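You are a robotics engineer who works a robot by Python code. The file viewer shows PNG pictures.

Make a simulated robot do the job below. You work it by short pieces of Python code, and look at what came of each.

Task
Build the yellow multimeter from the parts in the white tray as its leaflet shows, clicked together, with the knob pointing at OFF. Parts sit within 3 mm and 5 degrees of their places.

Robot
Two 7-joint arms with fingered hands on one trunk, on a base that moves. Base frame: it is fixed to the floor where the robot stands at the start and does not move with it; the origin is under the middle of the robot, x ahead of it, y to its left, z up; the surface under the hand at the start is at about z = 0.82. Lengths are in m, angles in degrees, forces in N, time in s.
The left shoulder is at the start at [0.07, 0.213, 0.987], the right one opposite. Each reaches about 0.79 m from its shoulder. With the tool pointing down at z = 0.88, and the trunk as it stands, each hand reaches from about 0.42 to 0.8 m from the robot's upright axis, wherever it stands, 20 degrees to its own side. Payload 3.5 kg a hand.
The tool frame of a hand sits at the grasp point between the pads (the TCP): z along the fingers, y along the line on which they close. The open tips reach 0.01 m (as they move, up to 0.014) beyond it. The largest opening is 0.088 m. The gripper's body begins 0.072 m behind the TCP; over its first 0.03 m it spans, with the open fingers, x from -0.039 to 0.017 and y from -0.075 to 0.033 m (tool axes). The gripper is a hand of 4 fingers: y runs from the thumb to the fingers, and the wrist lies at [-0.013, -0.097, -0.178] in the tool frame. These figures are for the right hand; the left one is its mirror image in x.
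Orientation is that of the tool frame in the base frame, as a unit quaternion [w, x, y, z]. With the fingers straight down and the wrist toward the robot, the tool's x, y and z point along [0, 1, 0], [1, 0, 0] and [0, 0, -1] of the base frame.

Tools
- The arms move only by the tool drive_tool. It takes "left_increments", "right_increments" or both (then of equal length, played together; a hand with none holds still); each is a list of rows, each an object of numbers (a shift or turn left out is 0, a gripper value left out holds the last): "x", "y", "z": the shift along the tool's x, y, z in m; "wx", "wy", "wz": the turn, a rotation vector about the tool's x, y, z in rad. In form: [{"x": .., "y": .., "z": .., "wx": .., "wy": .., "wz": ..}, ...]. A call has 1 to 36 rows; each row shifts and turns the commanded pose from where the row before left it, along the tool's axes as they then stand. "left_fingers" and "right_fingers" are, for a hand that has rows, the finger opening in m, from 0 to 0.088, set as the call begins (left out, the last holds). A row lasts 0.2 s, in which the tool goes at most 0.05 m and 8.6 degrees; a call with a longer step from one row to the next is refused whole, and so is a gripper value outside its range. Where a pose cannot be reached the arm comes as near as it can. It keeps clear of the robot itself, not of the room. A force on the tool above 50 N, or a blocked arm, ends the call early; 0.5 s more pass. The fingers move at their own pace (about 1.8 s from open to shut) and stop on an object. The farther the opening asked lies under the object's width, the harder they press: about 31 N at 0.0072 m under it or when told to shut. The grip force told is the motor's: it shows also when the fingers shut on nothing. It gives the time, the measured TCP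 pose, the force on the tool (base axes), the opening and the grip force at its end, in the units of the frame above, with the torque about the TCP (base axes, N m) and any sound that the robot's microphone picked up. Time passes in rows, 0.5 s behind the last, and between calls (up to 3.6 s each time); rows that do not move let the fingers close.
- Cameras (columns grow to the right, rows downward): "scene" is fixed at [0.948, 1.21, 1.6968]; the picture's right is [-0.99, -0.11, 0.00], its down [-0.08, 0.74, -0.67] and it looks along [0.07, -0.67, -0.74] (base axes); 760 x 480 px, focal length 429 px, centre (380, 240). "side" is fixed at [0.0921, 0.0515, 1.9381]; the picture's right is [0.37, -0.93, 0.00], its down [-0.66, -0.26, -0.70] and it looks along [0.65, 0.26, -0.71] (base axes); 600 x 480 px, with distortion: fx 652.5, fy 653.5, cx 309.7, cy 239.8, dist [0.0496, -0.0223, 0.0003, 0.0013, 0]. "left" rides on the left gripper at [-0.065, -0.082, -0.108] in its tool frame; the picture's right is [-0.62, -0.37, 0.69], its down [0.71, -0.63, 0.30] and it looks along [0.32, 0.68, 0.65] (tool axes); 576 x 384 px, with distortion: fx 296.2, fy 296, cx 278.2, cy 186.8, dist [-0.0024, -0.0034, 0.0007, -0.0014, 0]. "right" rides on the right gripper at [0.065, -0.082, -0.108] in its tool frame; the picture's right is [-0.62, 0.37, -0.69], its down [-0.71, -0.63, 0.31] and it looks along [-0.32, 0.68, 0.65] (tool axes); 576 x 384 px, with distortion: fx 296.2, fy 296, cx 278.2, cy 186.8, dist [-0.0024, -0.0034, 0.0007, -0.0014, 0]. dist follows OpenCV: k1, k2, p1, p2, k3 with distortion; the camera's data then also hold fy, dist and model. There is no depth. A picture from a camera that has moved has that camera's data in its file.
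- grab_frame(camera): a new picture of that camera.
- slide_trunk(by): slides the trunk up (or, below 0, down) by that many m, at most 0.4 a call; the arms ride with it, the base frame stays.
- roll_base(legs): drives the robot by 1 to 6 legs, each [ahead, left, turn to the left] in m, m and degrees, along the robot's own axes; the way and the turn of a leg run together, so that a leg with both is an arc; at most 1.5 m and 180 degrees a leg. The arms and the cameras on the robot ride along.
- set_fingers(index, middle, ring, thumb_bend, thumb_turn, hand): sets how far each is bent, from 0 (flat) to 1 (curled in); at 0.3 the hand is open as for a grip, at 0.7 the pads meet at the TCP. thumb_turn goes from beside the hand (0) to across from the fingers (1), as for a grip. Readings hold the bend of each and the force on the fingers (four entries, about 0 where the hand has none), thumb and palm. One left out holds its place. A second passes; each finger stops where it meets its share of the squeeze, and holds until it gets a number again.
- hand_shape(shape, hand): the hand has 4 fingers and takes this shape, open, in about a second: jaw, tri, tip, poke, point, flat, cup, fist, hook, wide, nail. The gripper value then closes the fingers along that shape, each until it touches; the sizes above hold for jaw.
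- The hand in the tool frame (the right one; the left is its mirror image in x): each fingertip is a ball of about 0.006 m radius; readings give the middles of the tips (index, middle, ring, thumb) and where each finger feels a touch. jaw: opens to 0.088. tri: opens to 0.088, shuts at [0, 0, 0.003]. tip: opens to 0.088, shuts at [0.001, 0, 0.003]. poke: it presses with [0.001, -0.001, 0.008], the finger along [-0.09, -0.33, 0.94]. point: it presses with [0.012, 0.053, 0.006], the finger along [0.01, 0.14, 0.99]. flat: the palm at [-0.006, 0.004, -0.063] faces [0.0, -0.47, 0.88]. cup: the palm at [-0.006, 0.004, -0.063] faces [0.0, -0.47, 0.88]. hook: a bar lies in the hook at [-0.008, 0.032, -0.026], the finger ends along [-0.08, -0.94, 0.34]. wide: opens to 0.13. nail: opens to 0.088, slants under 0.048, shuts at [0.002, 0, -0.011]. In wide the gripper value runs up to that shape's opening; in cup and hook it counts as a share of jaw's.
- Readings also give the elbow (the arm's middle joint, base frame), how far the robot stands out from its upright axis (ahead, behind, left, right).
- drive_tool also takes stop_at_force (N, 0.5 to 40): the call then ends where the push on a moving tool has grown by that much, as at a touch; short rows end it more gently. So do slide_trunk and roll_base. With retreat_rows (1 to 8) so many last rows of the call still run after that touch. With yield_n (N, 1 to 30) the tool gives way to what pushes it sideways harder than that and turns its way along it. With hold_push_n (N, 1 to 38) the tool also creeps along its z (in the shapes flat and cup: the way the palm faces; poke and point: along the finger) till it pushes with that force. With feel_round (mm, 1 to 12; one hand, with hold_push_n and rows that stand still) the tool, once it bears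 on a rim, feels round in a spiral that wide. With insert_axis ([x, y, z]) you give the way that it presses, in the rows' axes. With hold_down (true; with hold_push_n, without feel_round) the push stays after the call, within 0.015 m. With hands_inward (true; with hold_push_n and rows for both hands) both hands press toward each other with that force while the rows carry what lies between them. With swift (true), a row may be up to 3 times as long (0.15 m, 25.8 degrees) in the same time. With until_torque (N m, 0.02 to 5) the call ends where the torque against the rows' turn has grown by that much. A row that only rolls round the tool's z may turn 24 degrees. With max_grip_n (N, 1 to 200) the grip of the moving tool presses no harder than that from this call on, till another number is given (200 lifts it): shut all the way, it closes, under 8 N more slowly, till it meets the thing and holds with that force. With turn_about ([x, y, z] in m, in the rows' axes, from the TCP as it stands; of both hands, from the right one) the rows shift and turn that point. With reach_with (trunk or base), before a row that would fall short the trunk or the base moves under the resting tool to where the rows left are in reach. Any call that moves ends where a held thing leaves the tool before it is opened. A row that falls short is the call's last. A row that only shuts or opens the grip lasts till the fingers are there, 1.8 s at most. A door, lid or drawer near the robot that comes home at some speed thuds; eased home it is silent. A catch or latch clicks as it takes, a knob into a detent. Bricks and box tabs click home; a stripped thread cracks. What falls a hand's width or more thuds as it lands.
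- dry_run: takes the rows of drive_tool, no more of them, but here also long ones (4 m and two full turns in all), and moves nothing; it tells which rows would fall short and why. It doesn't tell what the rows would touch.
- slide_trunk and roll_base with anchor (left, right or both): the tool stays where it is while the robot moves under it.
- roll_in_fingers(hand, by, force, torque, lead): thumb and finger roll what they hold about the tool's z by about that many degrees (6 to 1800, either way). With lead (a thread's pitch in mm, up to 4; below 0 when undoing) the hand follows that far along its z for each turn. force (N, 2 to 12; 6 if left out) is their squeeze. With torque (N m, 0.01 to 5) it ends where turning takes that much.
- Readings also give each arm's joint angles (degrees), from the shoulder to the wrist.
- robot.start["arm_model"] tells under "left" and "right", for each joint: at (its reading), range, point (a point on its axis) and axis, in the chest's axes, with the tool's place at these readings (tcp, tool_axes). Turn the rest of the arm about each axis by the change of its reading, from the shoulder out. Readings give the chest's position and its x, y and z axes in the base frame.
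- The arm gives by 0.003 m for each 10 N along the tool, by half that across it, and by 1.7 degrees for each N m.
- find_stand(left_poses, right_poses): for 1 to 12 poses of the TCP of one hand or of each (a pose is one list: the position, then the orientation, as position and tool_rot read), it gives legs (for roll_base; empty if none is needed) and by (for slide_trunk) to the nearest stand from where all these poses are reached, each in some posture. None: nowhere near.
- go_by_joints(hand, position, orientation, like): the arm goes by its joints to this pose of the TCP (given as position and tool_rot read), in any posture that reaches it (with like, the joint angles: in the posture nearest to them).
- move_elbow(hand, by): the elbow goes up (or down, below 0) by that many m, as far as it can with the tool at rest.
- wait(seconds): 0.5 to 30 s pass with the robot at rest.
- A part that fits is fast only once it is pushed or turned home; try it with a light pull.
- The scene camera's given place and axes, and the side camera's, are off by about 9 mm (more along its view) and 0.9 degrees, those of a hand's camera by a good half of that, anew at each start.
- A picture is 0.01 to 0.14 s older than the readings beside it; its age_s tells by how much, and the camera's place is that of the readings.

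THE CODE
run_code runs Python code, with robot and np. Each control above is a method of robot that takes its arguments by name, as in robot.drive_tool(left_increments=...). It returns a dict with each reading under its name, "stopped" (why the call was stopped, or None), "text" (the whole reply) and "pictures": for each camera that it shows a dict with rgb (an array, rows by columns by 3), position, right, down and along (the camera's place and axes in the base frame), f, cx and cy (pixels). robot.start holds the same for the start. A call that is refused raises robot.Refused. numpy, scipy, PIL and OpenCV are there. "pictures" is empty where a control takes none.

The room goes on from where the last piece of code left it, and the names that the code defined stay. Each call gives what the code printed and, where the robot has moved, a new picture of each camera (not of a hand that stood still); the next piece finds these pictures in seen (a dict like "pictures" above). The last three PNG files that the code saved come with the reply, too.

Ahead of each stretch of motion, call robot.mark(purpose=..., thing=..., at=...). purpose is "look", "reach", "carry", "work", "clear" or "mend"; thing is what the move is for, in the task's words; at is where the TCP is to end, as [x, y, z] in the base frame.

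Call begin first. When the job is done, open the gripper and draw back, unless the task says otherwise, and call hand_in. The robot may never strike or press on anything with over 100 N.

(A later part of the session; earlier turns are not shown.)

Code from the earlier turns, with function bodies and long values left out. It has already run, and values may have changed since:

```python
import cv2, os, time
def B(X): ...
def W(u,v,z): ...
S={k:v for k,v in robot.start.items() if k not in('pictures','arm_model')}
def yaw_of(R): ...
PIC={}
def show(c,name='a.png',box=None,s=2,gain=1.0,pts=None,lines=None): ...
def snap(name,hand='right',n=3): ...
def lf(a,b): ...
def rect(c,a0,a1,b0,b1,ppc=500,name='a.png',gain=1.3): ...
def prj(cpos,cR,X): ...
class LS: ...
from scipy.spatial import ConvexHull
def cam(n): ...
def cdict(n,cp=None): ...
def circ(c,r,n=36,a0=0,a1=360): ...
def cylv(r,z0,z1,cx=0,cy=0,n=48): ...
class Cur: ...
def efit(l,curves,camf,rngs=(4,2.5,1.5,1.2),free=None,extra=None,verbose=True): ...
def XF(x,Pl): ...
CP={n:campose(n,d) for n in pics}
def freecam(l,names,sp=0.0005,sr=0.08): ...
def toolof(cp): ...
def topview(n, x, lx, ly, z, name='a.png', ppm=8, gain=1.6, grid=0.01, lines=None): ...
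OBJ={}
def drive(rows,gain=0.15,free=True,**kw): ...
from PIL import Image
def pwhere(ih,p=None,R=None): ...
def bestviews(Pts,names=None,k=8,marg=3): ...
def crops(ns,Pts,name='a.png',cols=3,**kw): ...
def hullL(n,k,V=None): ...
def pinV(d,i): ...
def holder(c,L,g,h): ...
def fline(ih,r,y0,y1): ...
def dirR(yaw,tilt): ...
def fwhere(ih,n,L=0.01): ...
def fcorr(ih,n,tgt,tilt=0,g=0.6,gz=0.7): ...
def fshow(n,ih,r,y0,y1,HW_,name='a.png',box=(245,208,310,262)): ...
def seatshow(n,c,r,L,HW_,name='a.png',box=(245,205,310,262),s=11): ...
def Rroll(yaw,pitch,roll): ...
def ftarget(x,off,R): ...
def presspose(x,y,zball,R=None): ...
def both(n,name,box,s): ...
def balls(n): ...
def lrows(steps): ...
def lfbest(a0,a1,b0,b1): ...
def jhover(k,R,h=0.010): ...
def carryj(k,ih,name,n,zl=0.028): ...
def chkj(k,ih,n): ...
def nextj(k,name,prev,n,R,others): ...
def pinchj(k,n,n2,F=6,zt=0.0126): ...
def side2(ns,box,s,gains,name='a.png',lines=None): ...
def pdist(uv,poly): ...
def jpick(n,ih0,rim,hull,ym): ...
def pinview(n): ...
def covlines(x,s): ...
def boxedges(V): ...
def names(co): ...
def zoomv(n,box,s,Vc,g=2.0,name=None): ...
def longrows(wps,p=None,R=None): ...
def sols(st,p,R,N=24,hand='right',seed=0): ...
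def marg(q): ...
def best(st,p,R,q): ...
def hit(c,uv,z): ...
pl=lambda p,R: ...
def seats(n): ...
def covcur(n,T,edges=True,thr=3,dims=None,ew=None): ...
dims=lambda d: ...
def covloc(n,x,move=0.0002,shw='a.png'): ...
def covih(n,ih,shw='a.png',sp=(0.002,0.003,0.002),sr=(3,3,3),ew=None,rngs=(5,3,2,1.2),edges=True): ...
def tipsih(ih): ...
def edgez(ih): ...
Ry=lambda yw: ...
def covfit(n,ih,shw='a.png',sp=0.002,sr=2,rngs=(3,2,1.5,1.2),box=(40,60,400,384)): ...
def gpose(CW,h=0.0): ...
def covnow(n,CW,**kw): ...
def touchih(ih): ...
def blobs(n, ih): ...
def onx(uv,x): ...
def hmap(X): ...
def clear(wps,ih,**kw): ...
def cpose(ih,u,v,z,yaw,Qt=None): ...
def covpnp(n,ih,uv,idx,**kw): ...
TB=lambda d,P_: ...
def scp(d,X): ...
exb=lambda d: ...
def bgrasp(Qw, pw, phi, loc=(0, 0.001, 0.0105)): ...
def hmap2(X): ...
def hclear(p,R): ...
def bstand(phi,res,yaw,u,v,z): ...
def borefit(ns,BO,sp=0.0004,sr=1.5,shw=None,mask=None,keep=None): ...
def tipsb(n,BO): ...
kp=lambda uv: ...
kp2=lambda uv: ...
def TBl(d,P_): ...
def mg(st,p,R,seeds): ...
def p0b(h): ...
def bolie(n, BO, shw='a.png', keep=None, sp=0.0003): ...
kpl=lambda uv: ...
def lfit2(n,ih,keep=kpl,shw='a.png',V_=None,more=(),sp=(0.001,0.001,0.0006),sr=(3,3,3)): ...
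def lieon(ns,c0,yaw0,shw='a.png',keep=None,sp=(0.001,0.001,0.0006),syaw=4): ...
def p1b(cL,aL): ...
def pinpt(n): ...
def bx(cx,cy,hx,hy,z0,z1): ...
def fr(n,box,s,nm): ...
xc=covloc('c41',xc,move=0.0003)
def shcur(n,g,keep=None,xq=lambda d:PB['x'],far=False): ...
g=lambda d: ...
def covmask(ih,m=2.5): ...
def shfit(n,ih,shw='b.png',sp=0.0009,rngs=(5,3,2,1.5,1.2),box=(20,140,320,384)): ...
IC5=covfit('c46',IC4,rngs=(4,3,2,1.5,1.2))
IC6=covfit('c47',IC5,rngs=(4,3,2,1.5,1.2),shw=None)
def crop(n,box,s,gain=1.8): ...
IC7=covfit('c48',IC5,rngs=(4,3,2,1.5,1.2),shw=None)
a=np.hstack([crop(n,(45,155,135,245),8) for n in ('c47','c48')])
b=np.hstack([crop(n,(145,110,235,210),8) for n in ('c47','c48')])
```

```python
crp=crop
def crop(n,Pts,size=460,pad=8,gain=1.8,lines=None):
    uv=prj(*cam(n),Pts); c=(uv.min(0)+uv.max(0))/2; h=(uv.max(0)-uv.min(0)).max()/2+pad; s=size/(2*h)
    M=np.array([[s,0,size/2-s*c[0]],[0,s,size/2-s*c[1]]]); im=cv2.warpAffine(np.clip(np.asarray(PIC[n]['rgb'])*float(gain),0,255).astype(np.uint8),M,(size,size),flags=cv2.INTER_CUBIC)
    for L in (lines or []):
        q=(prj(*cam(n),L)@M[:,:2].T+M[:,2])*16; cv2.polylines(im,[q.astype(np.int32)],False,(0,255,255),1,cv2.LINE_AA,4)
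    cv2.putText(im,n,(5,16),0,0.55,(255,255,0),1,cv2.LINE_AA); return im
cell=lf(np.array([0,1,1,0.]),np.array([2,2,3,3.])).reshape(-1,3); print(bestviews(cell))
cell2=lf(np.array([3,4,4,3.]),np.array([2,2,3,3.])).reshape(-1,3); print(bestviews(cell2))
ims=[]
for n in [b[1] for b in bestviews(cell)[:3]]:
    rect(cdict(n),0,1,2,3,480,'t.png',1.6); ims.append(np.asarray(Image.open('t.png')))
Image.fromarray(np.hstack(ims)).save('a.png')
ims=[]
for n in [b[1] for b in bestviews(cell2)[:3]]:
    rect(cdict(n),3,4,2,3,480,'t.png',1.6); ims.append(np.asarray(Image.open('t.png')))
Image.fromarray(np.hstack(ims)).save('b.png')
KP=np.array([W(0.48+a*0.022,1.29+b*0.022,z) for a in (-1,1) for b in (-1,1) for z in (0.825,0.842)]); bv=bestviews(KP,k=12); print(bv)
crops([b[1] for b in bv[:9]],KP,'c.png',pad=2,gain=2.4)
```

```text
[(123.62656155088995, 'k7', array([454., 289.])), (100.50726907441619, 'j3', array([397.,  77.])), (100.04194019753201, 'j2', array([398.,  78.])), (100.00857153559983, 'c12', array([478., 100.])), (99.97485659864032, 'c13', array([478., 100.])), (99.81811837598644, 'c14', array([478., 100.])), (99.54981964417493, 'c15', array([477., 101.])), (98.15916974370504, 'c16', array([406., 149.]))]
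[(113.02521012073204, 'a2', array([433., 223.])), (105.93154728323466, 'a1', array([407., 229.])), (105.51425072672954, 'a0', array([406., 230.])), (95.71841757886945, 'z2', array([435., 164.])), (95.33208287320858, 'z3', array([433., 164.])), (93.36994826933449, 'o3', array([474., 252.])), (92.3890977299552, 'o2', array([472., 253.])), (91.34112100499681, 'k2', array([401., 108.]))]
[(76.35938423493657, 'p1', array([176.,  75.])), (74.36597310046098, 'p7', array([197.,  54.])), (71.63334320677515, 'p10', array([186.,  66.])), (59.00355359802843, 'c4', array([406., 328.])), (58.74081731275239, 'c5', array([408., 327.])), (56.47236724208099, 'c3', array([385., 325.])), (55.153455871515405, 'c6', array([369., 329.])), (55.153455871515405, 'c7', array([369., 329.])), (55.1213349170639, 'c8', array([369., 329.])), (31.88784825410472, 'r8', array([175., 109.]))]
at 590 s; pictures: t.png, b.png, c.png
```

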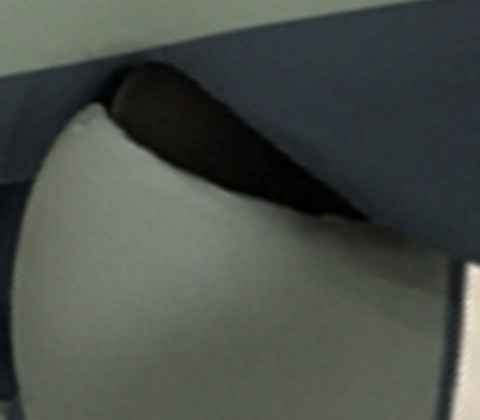

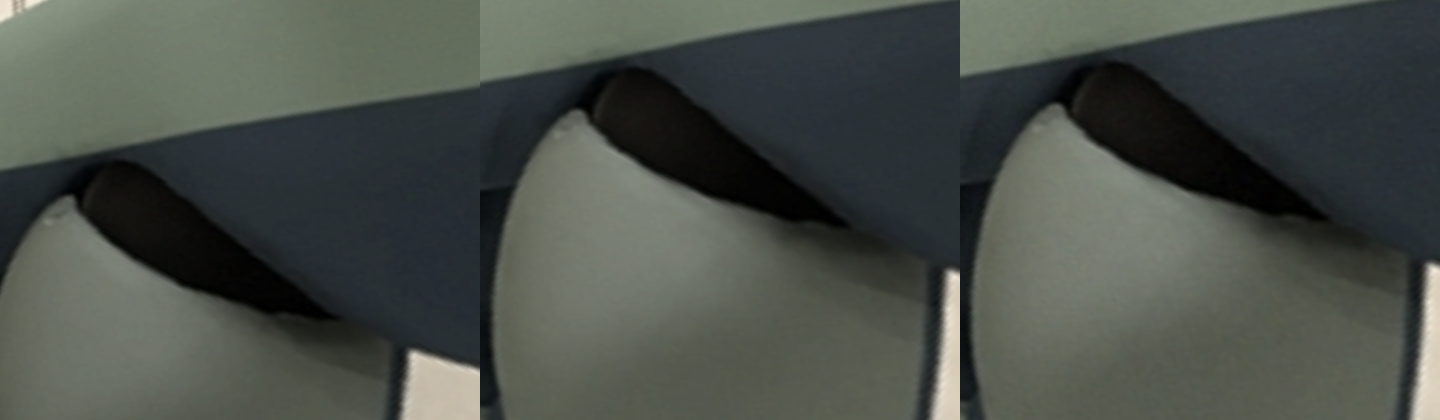

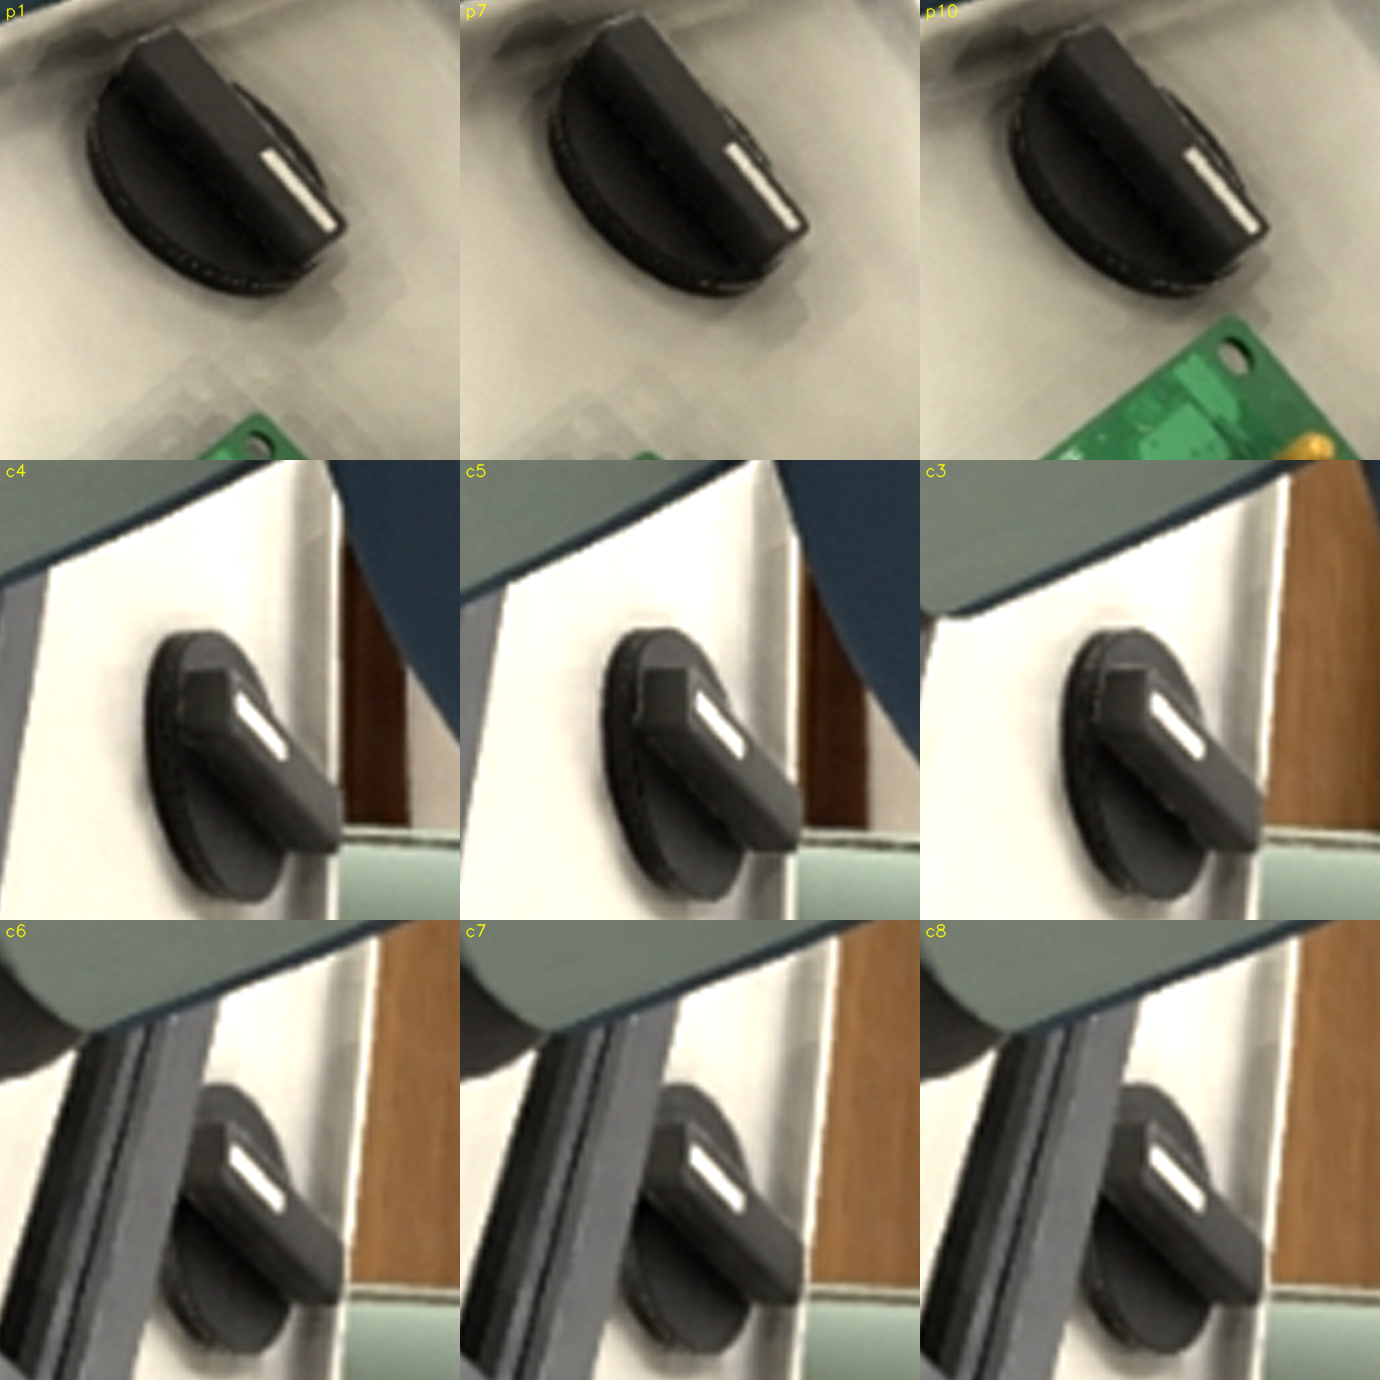

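```python
def free_views(Pts,k=4):
    out=[]
    for s_,n,c in bestviews(Pts,k=200):
        uv=prj(*cam(n),np.r_[Pts,Pts.mean(0)[None]])
        im=np.asarray(PIC[n]['rgb']); q=uv.round().astype(int)
        hand=((uv[:,0]>295)&(uv[:,1]>125+0.28*np.maximum(0,uv[:,0]-400))).any()
        if not hand: out.append(n)
    return out[:k]
v1=free_views(cell); v2=free_views(cell2); print(v1,v2)
def strip(ns,a0,b0,nm):
    ims=[]
    for n in ns:
        rect(cdict(n),a0,a0+1,b0,b0+1,480,'t.png',1.6); ims.append(np.asarray(Image.open('t.png')))
    Image.fromarray(np.hstack(ims)).save(nm)
strip(v1[:3],0,2,'a.png'); strip(v2[:3],3,2,'b.png')
WP=np.array([W(0.4816+a*0.018,1.1+b*0.032,z) for a in (-1,1) for b in (-1,1) for z in (0.825,0.837)]); v3=free_views(WP,9); print(v3)
crops(v3,WP,'c.png',pad=2,gain=1.6)
```

```text
['r8'] ['r2']
['b2', 'b3', 'b1', 'b4', 'd11']
at 590 s; pictures: t.png, b.png, c.png
```

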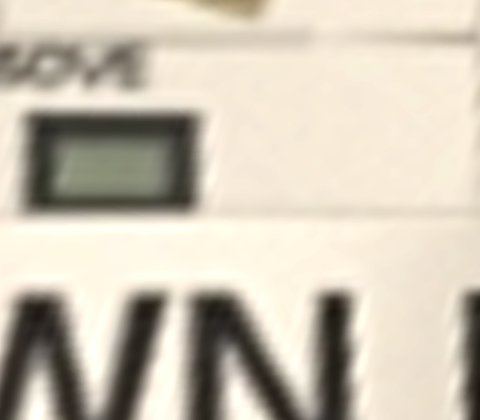

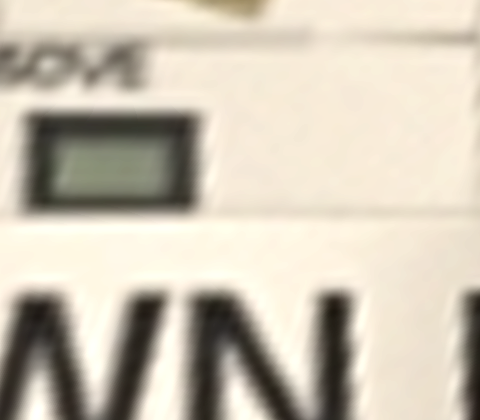

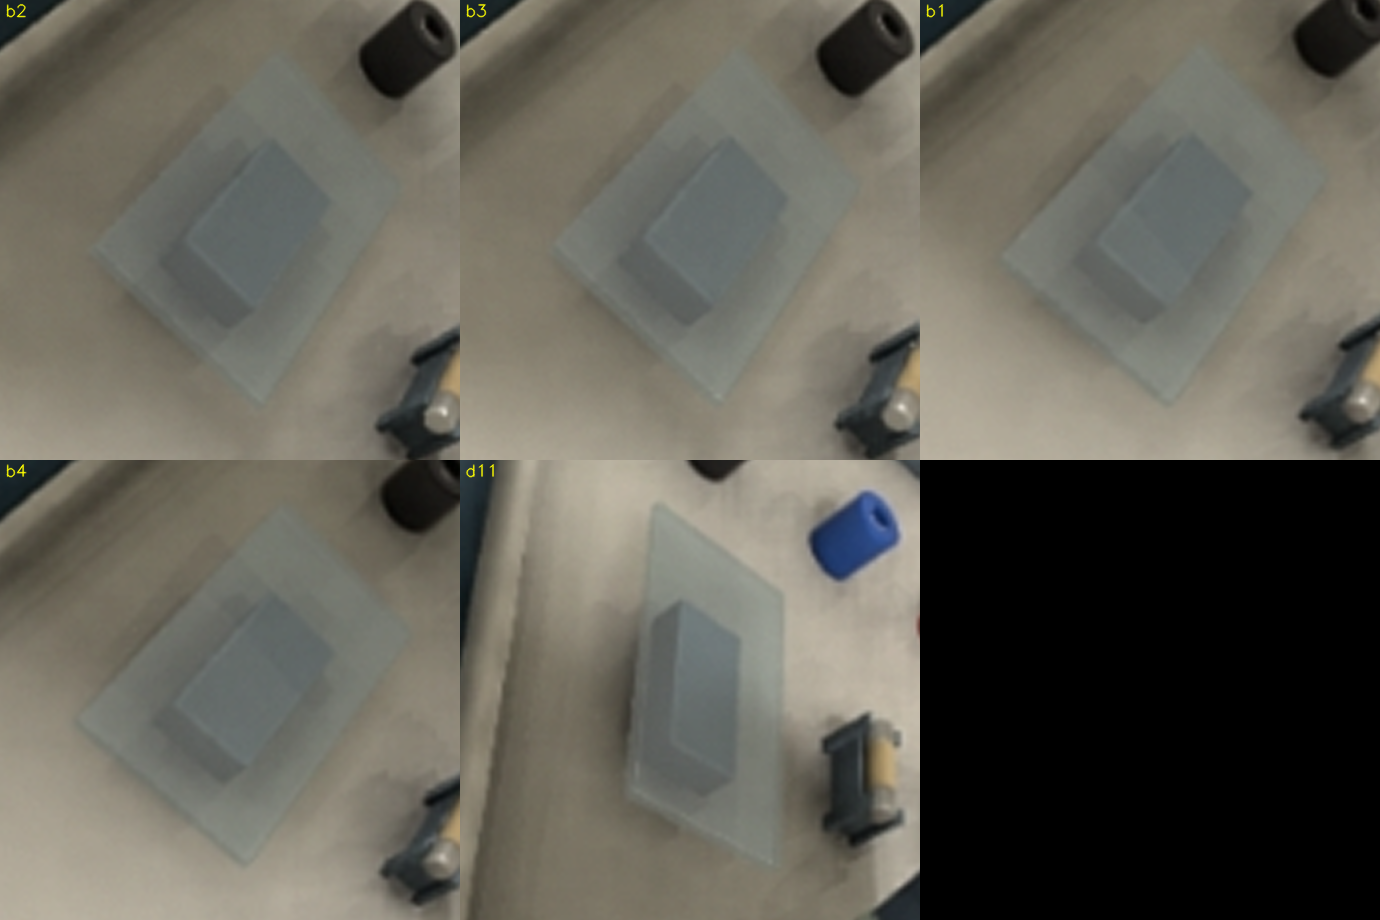

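```python
ims=[]
for n in ['j1','j2','j6','j7','j12','j13']:
    rect(cdict(n),0,1,2,3,480,'t.png',1.6); ims.append(np.asarray(Image.open('t.png')))
Image.fromarray(np.vstack([np.hstack(ims[:3]),np.hstack(ims[3:])])).save('t.png')
sc=robot.grab_frame(camera='scene')['pictures']['scene']
show(sc,'a.png',(200,190,360,330),8,1.3)
```

```text
at 590 s; pictures: t.png, a.png
```

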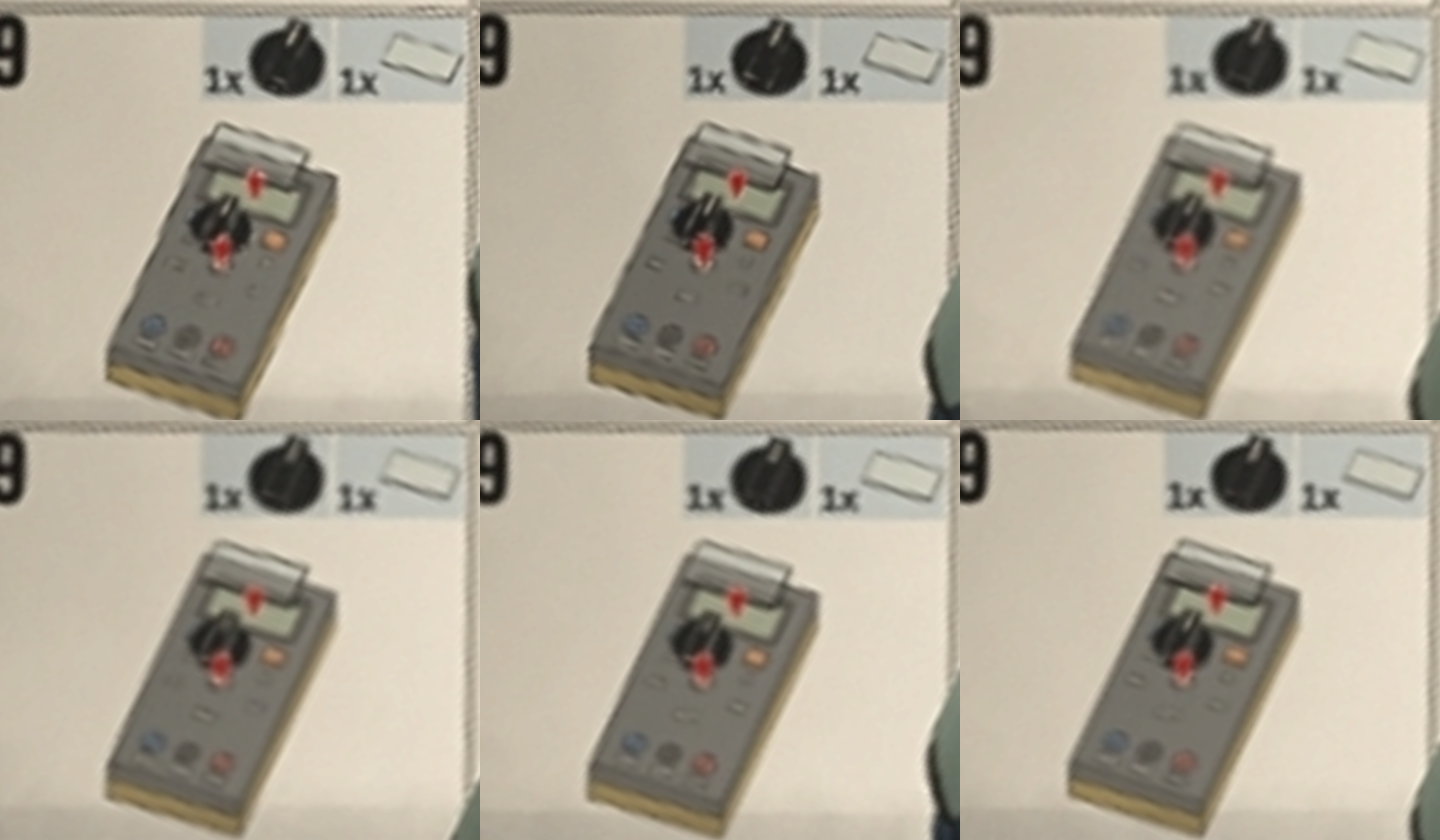

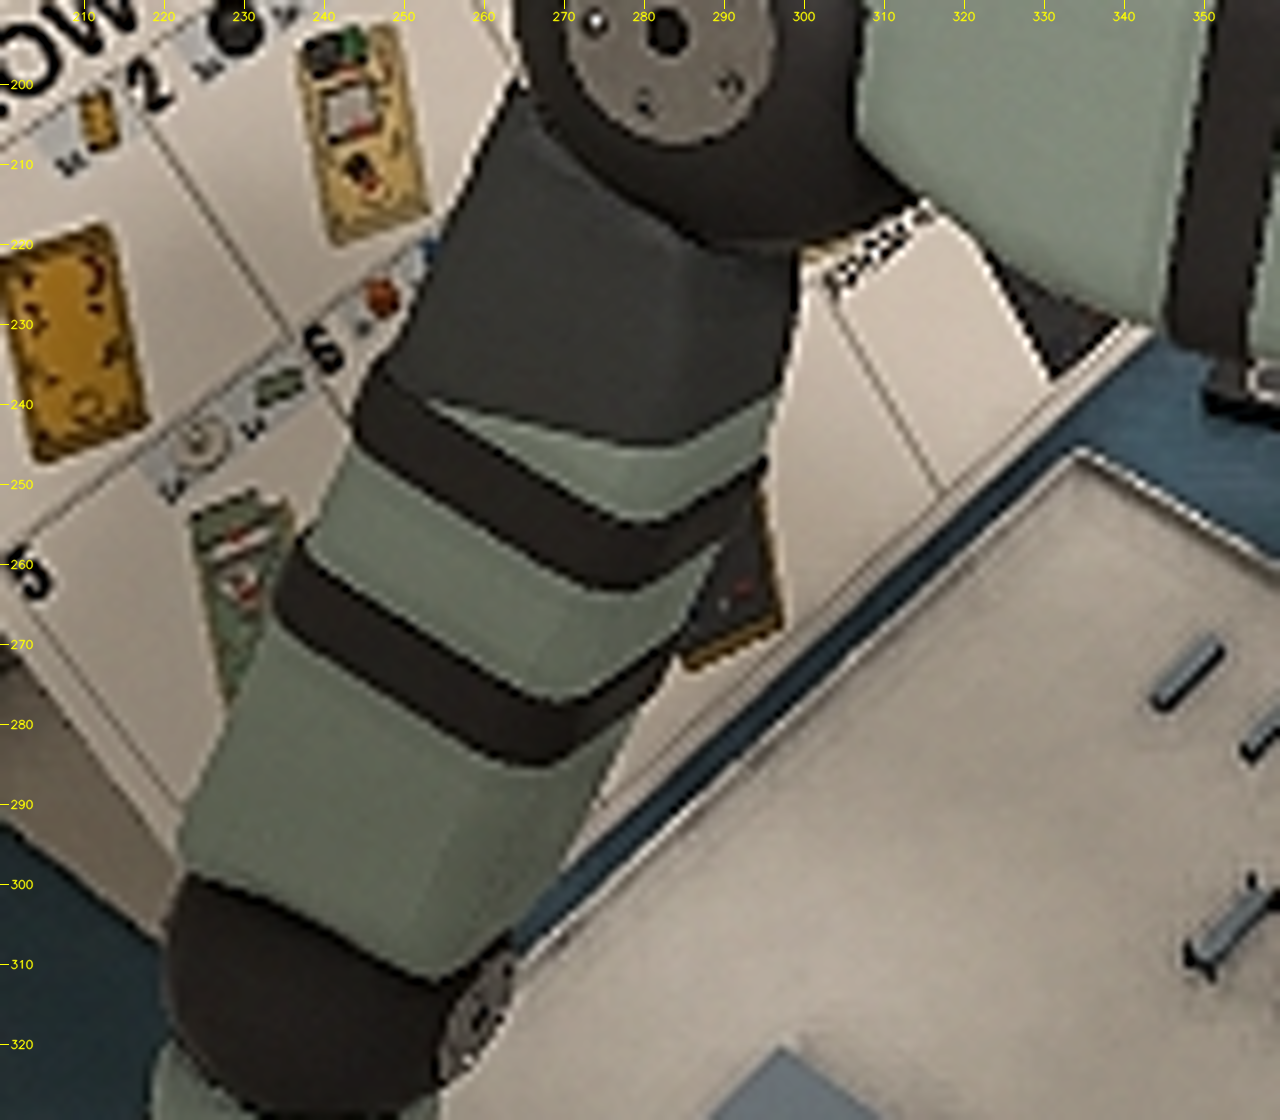

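```python
a=topview('c40',np.r_[xc[:2],0.8248,xc[3]],(-0.085,0.085),(-0.045,0.045),0.015,None,ppm=7,gain=2.2)
Image.fromarray(a).save('b.png')
kn=['p1','p7','p10','c3','c4','c5']
l=LS(); l.add('x',[0.48,1.29,0.8248,0.0],[0.004,0.004,1e-5,0.2])
for k,v in dict(r=0.02,h1=0.0045,L=0.019,w=0.004,h2=0.014,a=0.004,b=0.018).items(): l.add(k,[v],0.003)
def kparts(d):
    g=lambda k:float(np.ravel(d[k])[0])
    disc=cylv(g('r'),0,g('h1')); ridge=bx(0,0,g('L'),g('w'),g('h1'),g('h2')); ptr=bx((g('a')+g('b'))/2,0,(g('b')-g('a'))/2,0.001,g('h2'),g('h2')+0.0002)
    return disc,ridge,ptr
def kshow(ns,x,d,nm='a.png'):
    disc,ridge,ptr=kparts(d); g=lambda k:float(np.ravel(d[k])[0])
    Ls=[XF(x,circ([0,0,z],g('r'),40)) for z in (0,g('h1'))]+boxedges(XF(x,ridge))+[XF(x,ptr[[4,5,6,7,4]])]
    ims=[crop(n,XF(x,np.r_[disc,ridge]),gain=2.6,pad=5,lines=Ls) for n in ns]
    while len(ims)%3: ims.append(ims[0]*0)
    Image.fromarray(np.vstack([np.hstack(ims[i:i+3]) for i in range(0,len(ims),3)])).save(nm)
kshow(kn,l.v['x'],l.v)
```

```text
at 590 s; pictures: b.png, a.png
```

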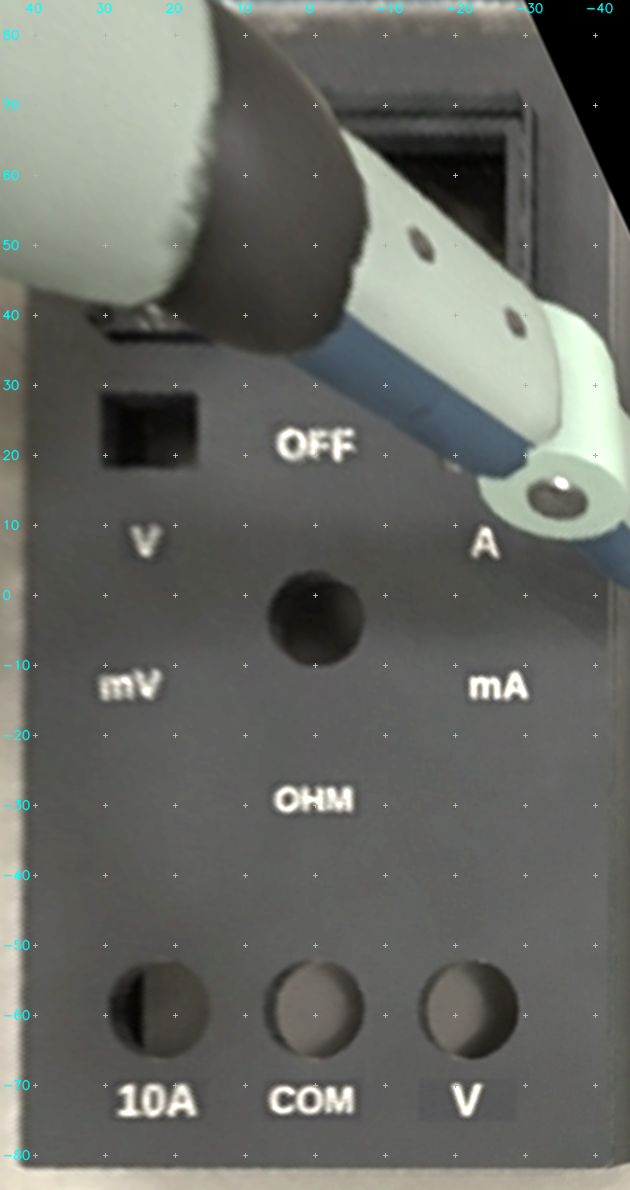

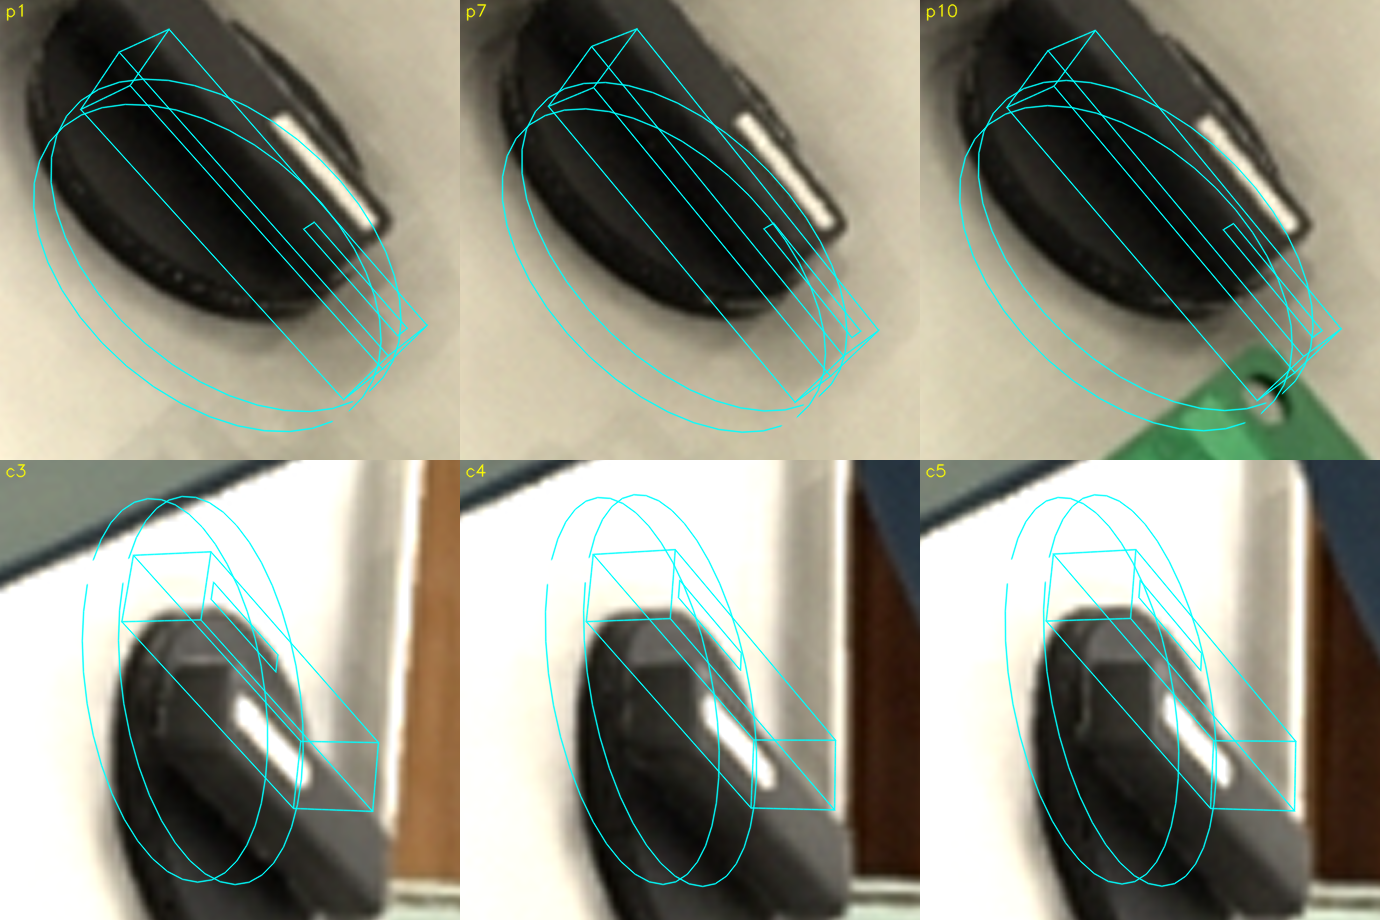

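```python
def cropuv(n,Pts,xy,size=460,pad=5):
    uv=prj(*cam(n),Pts); c=(uv.min(0)+uv.max(0))/2; h=(uv.max(0)-uv.min(0)).max()/2+pad; s=size/(2*h); return (np.array(xy,float)-size/2)/s+c
disc,ridge,ptr=kparts(l.v); Pk=XF(l.v['x'],np.r_[disc,ridge])
ob={'p1':[(281,116),(371,226)],'p7':[(283,116),(370,224)],'p10':[(286,120),(373,229)],'c3':[(307,325),(239,240)],'c4':[(310,325),(248,240)],'c5':[(308,323),(247,238)]}
ob={n:cropuv(n,Pk,v) for n,v in ob.items()}
from scipy.optimize import least_squares
E=least_squares(lambda x:np.concatenate([(prj(*cam(n),x.reshape(2,3))-ob[n]).ravel() for n in ob]),np.r_[W(0.475,1.29,0.84),W(0.49,1.29,0.84)])
print(B(E.x.reshape(2,3)),np.abs(E.fun).max())
e=B(E.x.reshape(2,3))
l=LS(); l.add('x',[e[0,0]-0.004,e[:,1].mean(),0.8248,np.arctan2(*(e[1]-e[0])[[1,0]])],[0.003,0.003,1e-5,0.1])
for k,v in dict(r=0.02,h1=0.0045,L=0.019,w=0.004,h2=e[:,2].mean()-0.8248,a=0.004,b=0.018).items(): l.add(k,[v],0.003)
kshow(kn,l.v['x'],l.v)
```

```text
[[0.4737 1.2984 0.8385]
 [0.488  1.2973 0.8387]] 2.3871912850881927
at 590 s; pictures: a.png
```

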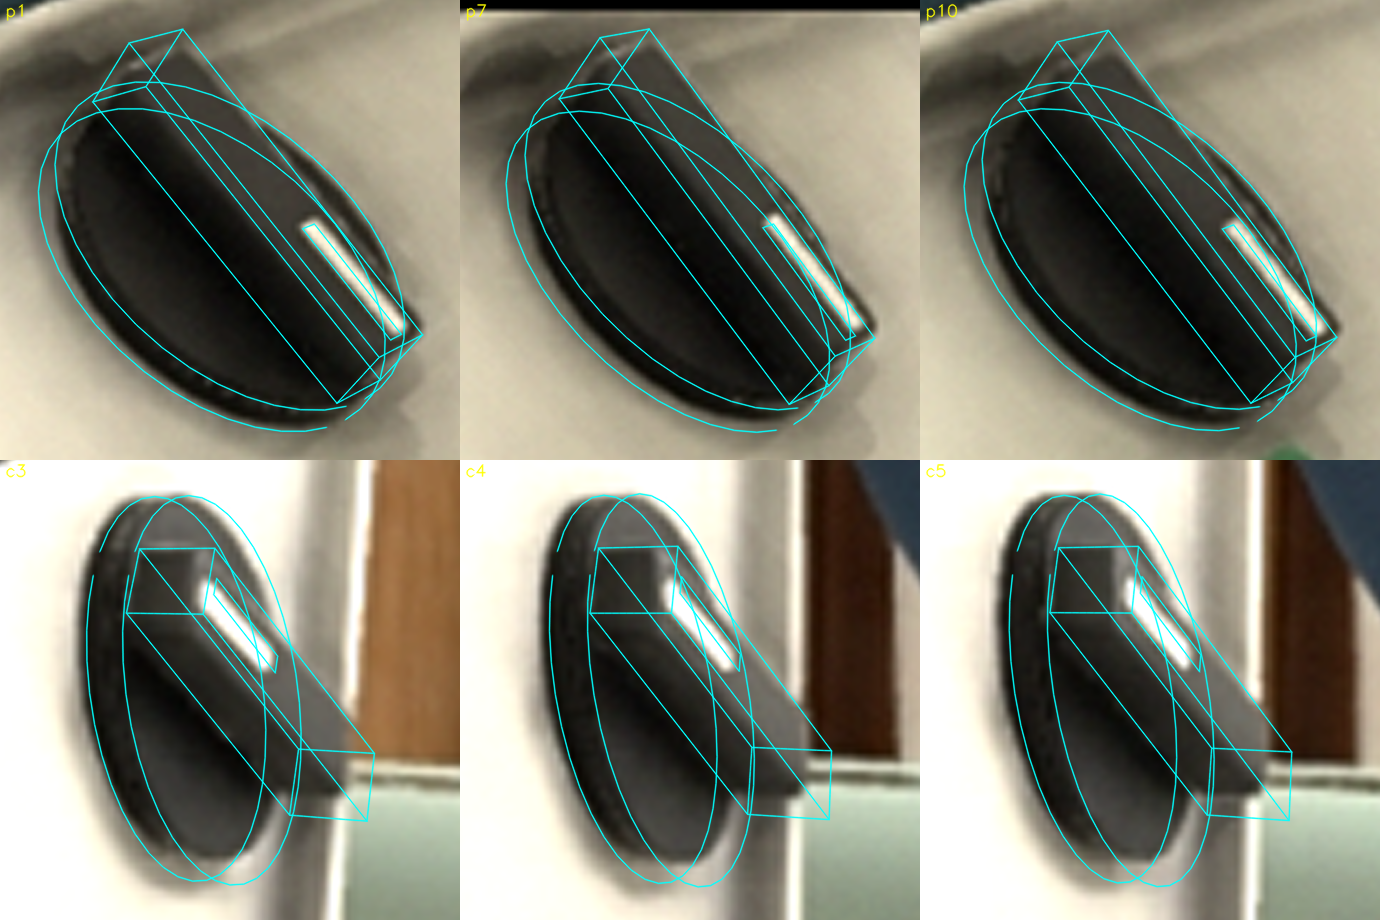

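```python
def kcur(n,T,kd,cp,d0,ptr=True,thr=4):
    def outside(i):
        uv=prj(*cp,T(d0,kparts(kd(d0))[i])); h=uv[ConvexHull(uv).vertices].astype(np.float32)
        return lambda q:np.array([cv2.pointPolygonTest(h,(float(a),float(b)),True)<-1.5 for a,b in q])
    cs=[Cur(n,lambda d:T(d,kparts(kd(d))[0]),None,hull=True,thr=thr,keep=outside(1),step=2),Cur(n,lambda d:T(d,kparts(kd(d))[1]),None,hull=True,thr=thr,keep=outside(0),step=1.5)]
    if ptr: cs.append(Cur(n,lambda d:T(d,kparts(kd(d))[2]),None,hull=True,thr=8,step=1.5))
    return cs
x0=l.v['x'].copy(); x0[0]+=0.001
l=LS(); l.add('x',x0,[0.003,0.003,1e-5,0.1])
for k,v in dict(r=0.0188,h1=0.0045,L=0.018,w=0.0042,h2=0.0135,a=0.003,b=0.017).items(): l.add(k,[v],0.002)
cf=freecam(l,kn,0.0012,0.15)
for rn in ((4,3),(2,1.5),(1.2,1.2)):
    cs=sum([kcur(n,lambda d,P_:XF(d['x'],P_),lambda d:d,cf(n,l.v),l.v) for n in kn],[]); d=efit(l,cs,cf,rngs=rn,verbose=rn[0]<1.3)
KD={k:float(d[k][0]) for k in ('r','h1','L','w','h2','a','b')}; xk=d['x'].copy(); print({k:round(v*1e3,2) for k,v in KD.items()},xk,np.degrees(xk[3]))
sv={n:CP.get(n) for n in kn}
for n in kn: CP[n]=cf(n,d)
kshow(kn,xk,KD)
for n in kn:
    if sv[n] is None: CP.pop(n)
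    else: CP[n]=sv[n]
kshow(['c40','c41','c43'],xk,KD,'b.png')
```

```text
fit c3 n 85 med|e| 0.11 rms 0.31
  fit c4 n 91 med|e| 0.11 rms 0.28
  fit c5 n 92 med|e| 0.13 rms 0.28
  fit p1 n 112 med|e| 0.16 rms 0.31
  fit p10 n 100 med|e| 0.17 rms 0.33
  fit p7 n 103 med|e| 0.18 rms 0.33
{'r': 18.68, 'h1': 5.08, 'L': 17.77, 'w': 4.21, 'h2': 13.8, 'a': 2.63, 'b': 16.89} [0.4714 1.2978 0.8248 0.0027] 0.1518957375988651
at 590 s; pictures: a.png, b.png
```

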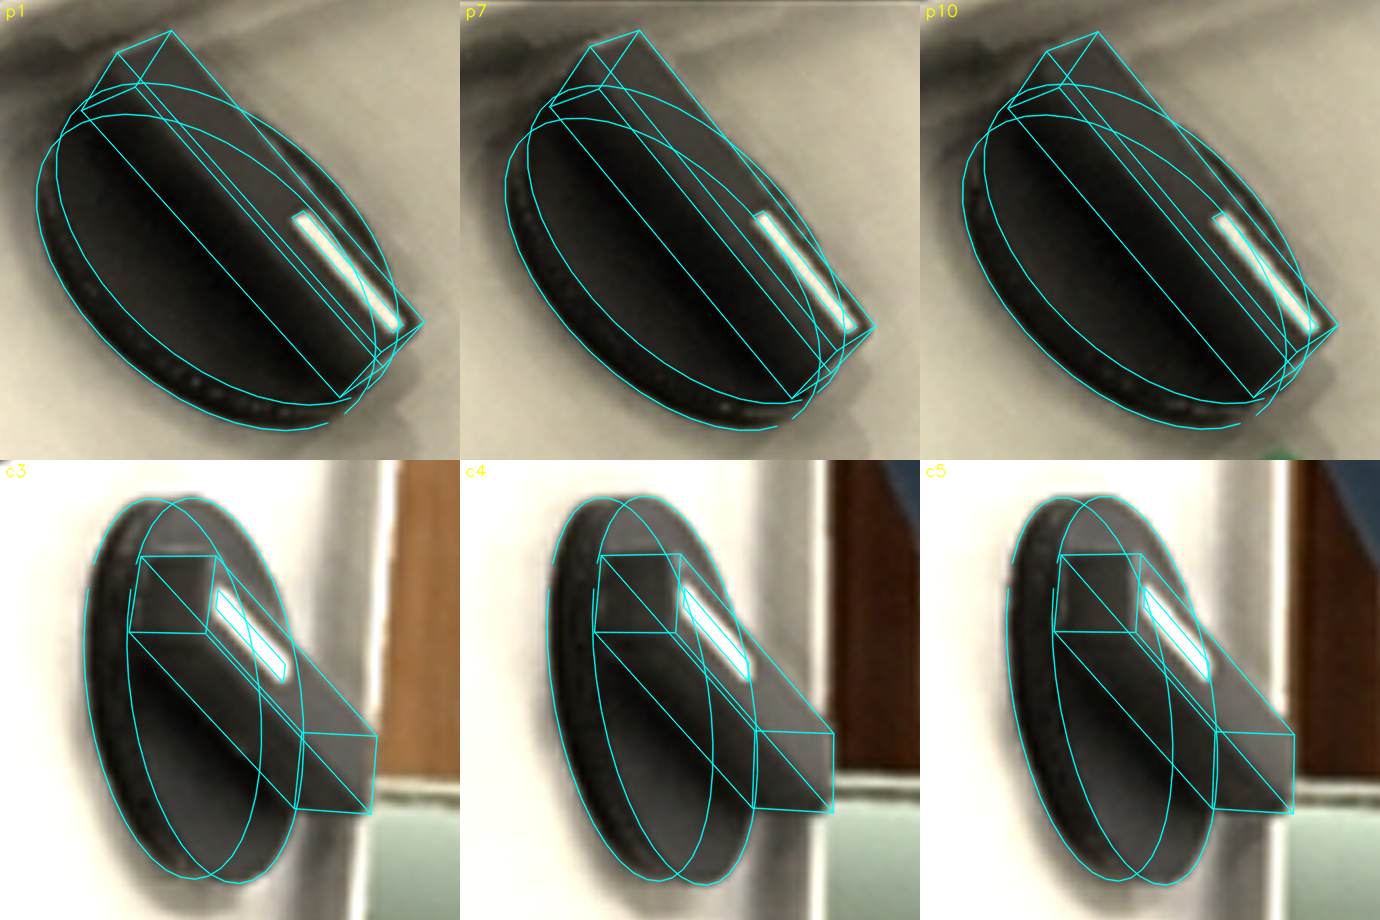

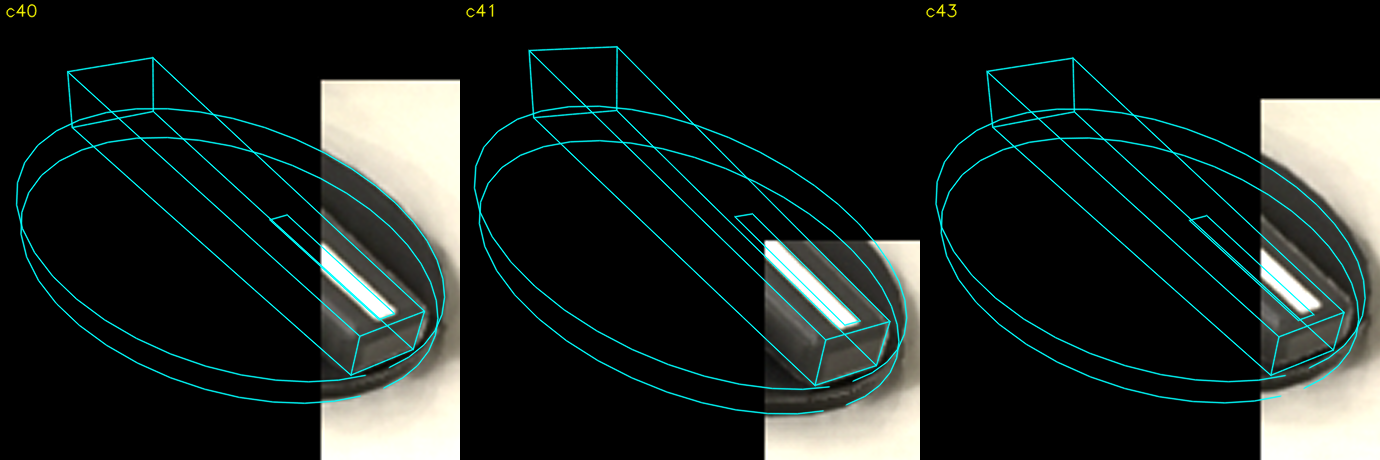

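```python
import re
names=[k for k in globals() if re.match(r'^(ih|IH|IC|ic|xc|xv|CW)',k)]; print(names)
for n in ['c1','c2','c3','c4','c5','c6','c7','c8','c9','c10','c11','c12','c13','c14','c15','c16','c17','c18','c19','c20']:
    p,R=toolof(cam(n)); print(n,B(p).round(3),round(yaw_of(R)),PIC[n].get('shape'),PIC[n].get('w'))
print(OBJ['cov'])
ims=[cv2.resize(np.clip(np.asarray(PIC[n]['rgb'])*1.6,0,255).astype(np.uint8),(480,320)) for n in ['c2','c3','c4','c6','c9','c11','c13','c16','c17','c18','j12','r8']]
Image.fromarray(np.vstack([np.hstack(ims[i:i+3]) for i in range(0,12,3)])).save('a.png')
```

```text
['ih', 'IH', 'ihfit_pts', 'IH2', 'IH3', 'ihfit', 'ih0', 'ih3', 'ih4', 'ih5', 'ih6', 'ih9', 'ih10', 'ih11', 'ihb', 'ihP', 'ih12', 'ih13', 'ihz', 'ihz4', 'ihz5', 'ihz6', 'ihd', 'ih14', 'ihd2', 'ihd3', 'ihd4', 'ihd5', 'ihr', 'ihl', 'ihl2', 'iha', 'ihl3', 'ihl4', 'ihl5', 'ihx', 'ihk', 'ihk2', 'ihk3', 'ihb2', 'ihb3', 'ihf', 'ihf2', 'ihf3', 'ihL', 'ihL2', 'ihL3', 'ihR', 'ih_', 'ihK', 'ihK2', 'ihB', 'xc', 'xc5', 'ihC', 'ihC2', 'ihC3', 'ihC4', 'CW', 'ih16', 'ih17', 'ih18', 'IHL', 'IHU', 'IHU2', 'IHU3', 'IHU4', 'CW0', 'CW1', 'IC', 'IC2', 'IC3', 'IC4', 'IC5', 'IC6', 'IC7']
c1 [0.521 1.444 0.894] 35 tip 0.0181
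c2 [0.521 1.443 0.894] 35 tip 0.0181
c3 [0.625 1.328 0.856] -90 wide 0.0937
c4 [0.625 1.326 0.837] -90 wide 0.0937
c5 [0.626 1.328 0.837] -90 wide 0.0767
c6 [0.626 1.326 0.869] -90 wide 0.0806
c7 [0.626 1.326 0.869] -90 wide 0.0806
c8 [0.626 1.326 0.869] -90 wide 0.0806
c9 [0.585 1.389 0.89 ] -12 wide 0.0592
c10 [0.585 1.389 0.892] -12 wide 0.0592
c11 [0.591 1.381 0.872] -20 wide 0.0982
c12 [0.586 1.384 0.854] -20 wide 0.0982
c13 [0.586 1.384 0.854] -20 wide 0.0876
c14 [0.586 1.384 0.854] -20 wide 0.0747
c15 [0.586 1.384 0.855] -20 wide 0.0747
c16 [0.612 1.32  0.852] -6 wide 0.0764
c17 [0.611 1.321 0.844] 90 wide 0.0854
c18 [0.611 1.32  0.84 ] 90 wide 0.0853
c19 [0.591 1.345 0.889] 60 wide 0.0921
c20 [0.592 1.341 0.889] 59 tip 0.0823
{'x': array([0.6232, 1.3306, 0.8248, 0.    ]), 's': array([0.1636, 0.0838, 0.015 ]), 'w': (-0.33, -0.33, -0.33)}
at 590 s; pictures: a.png
```

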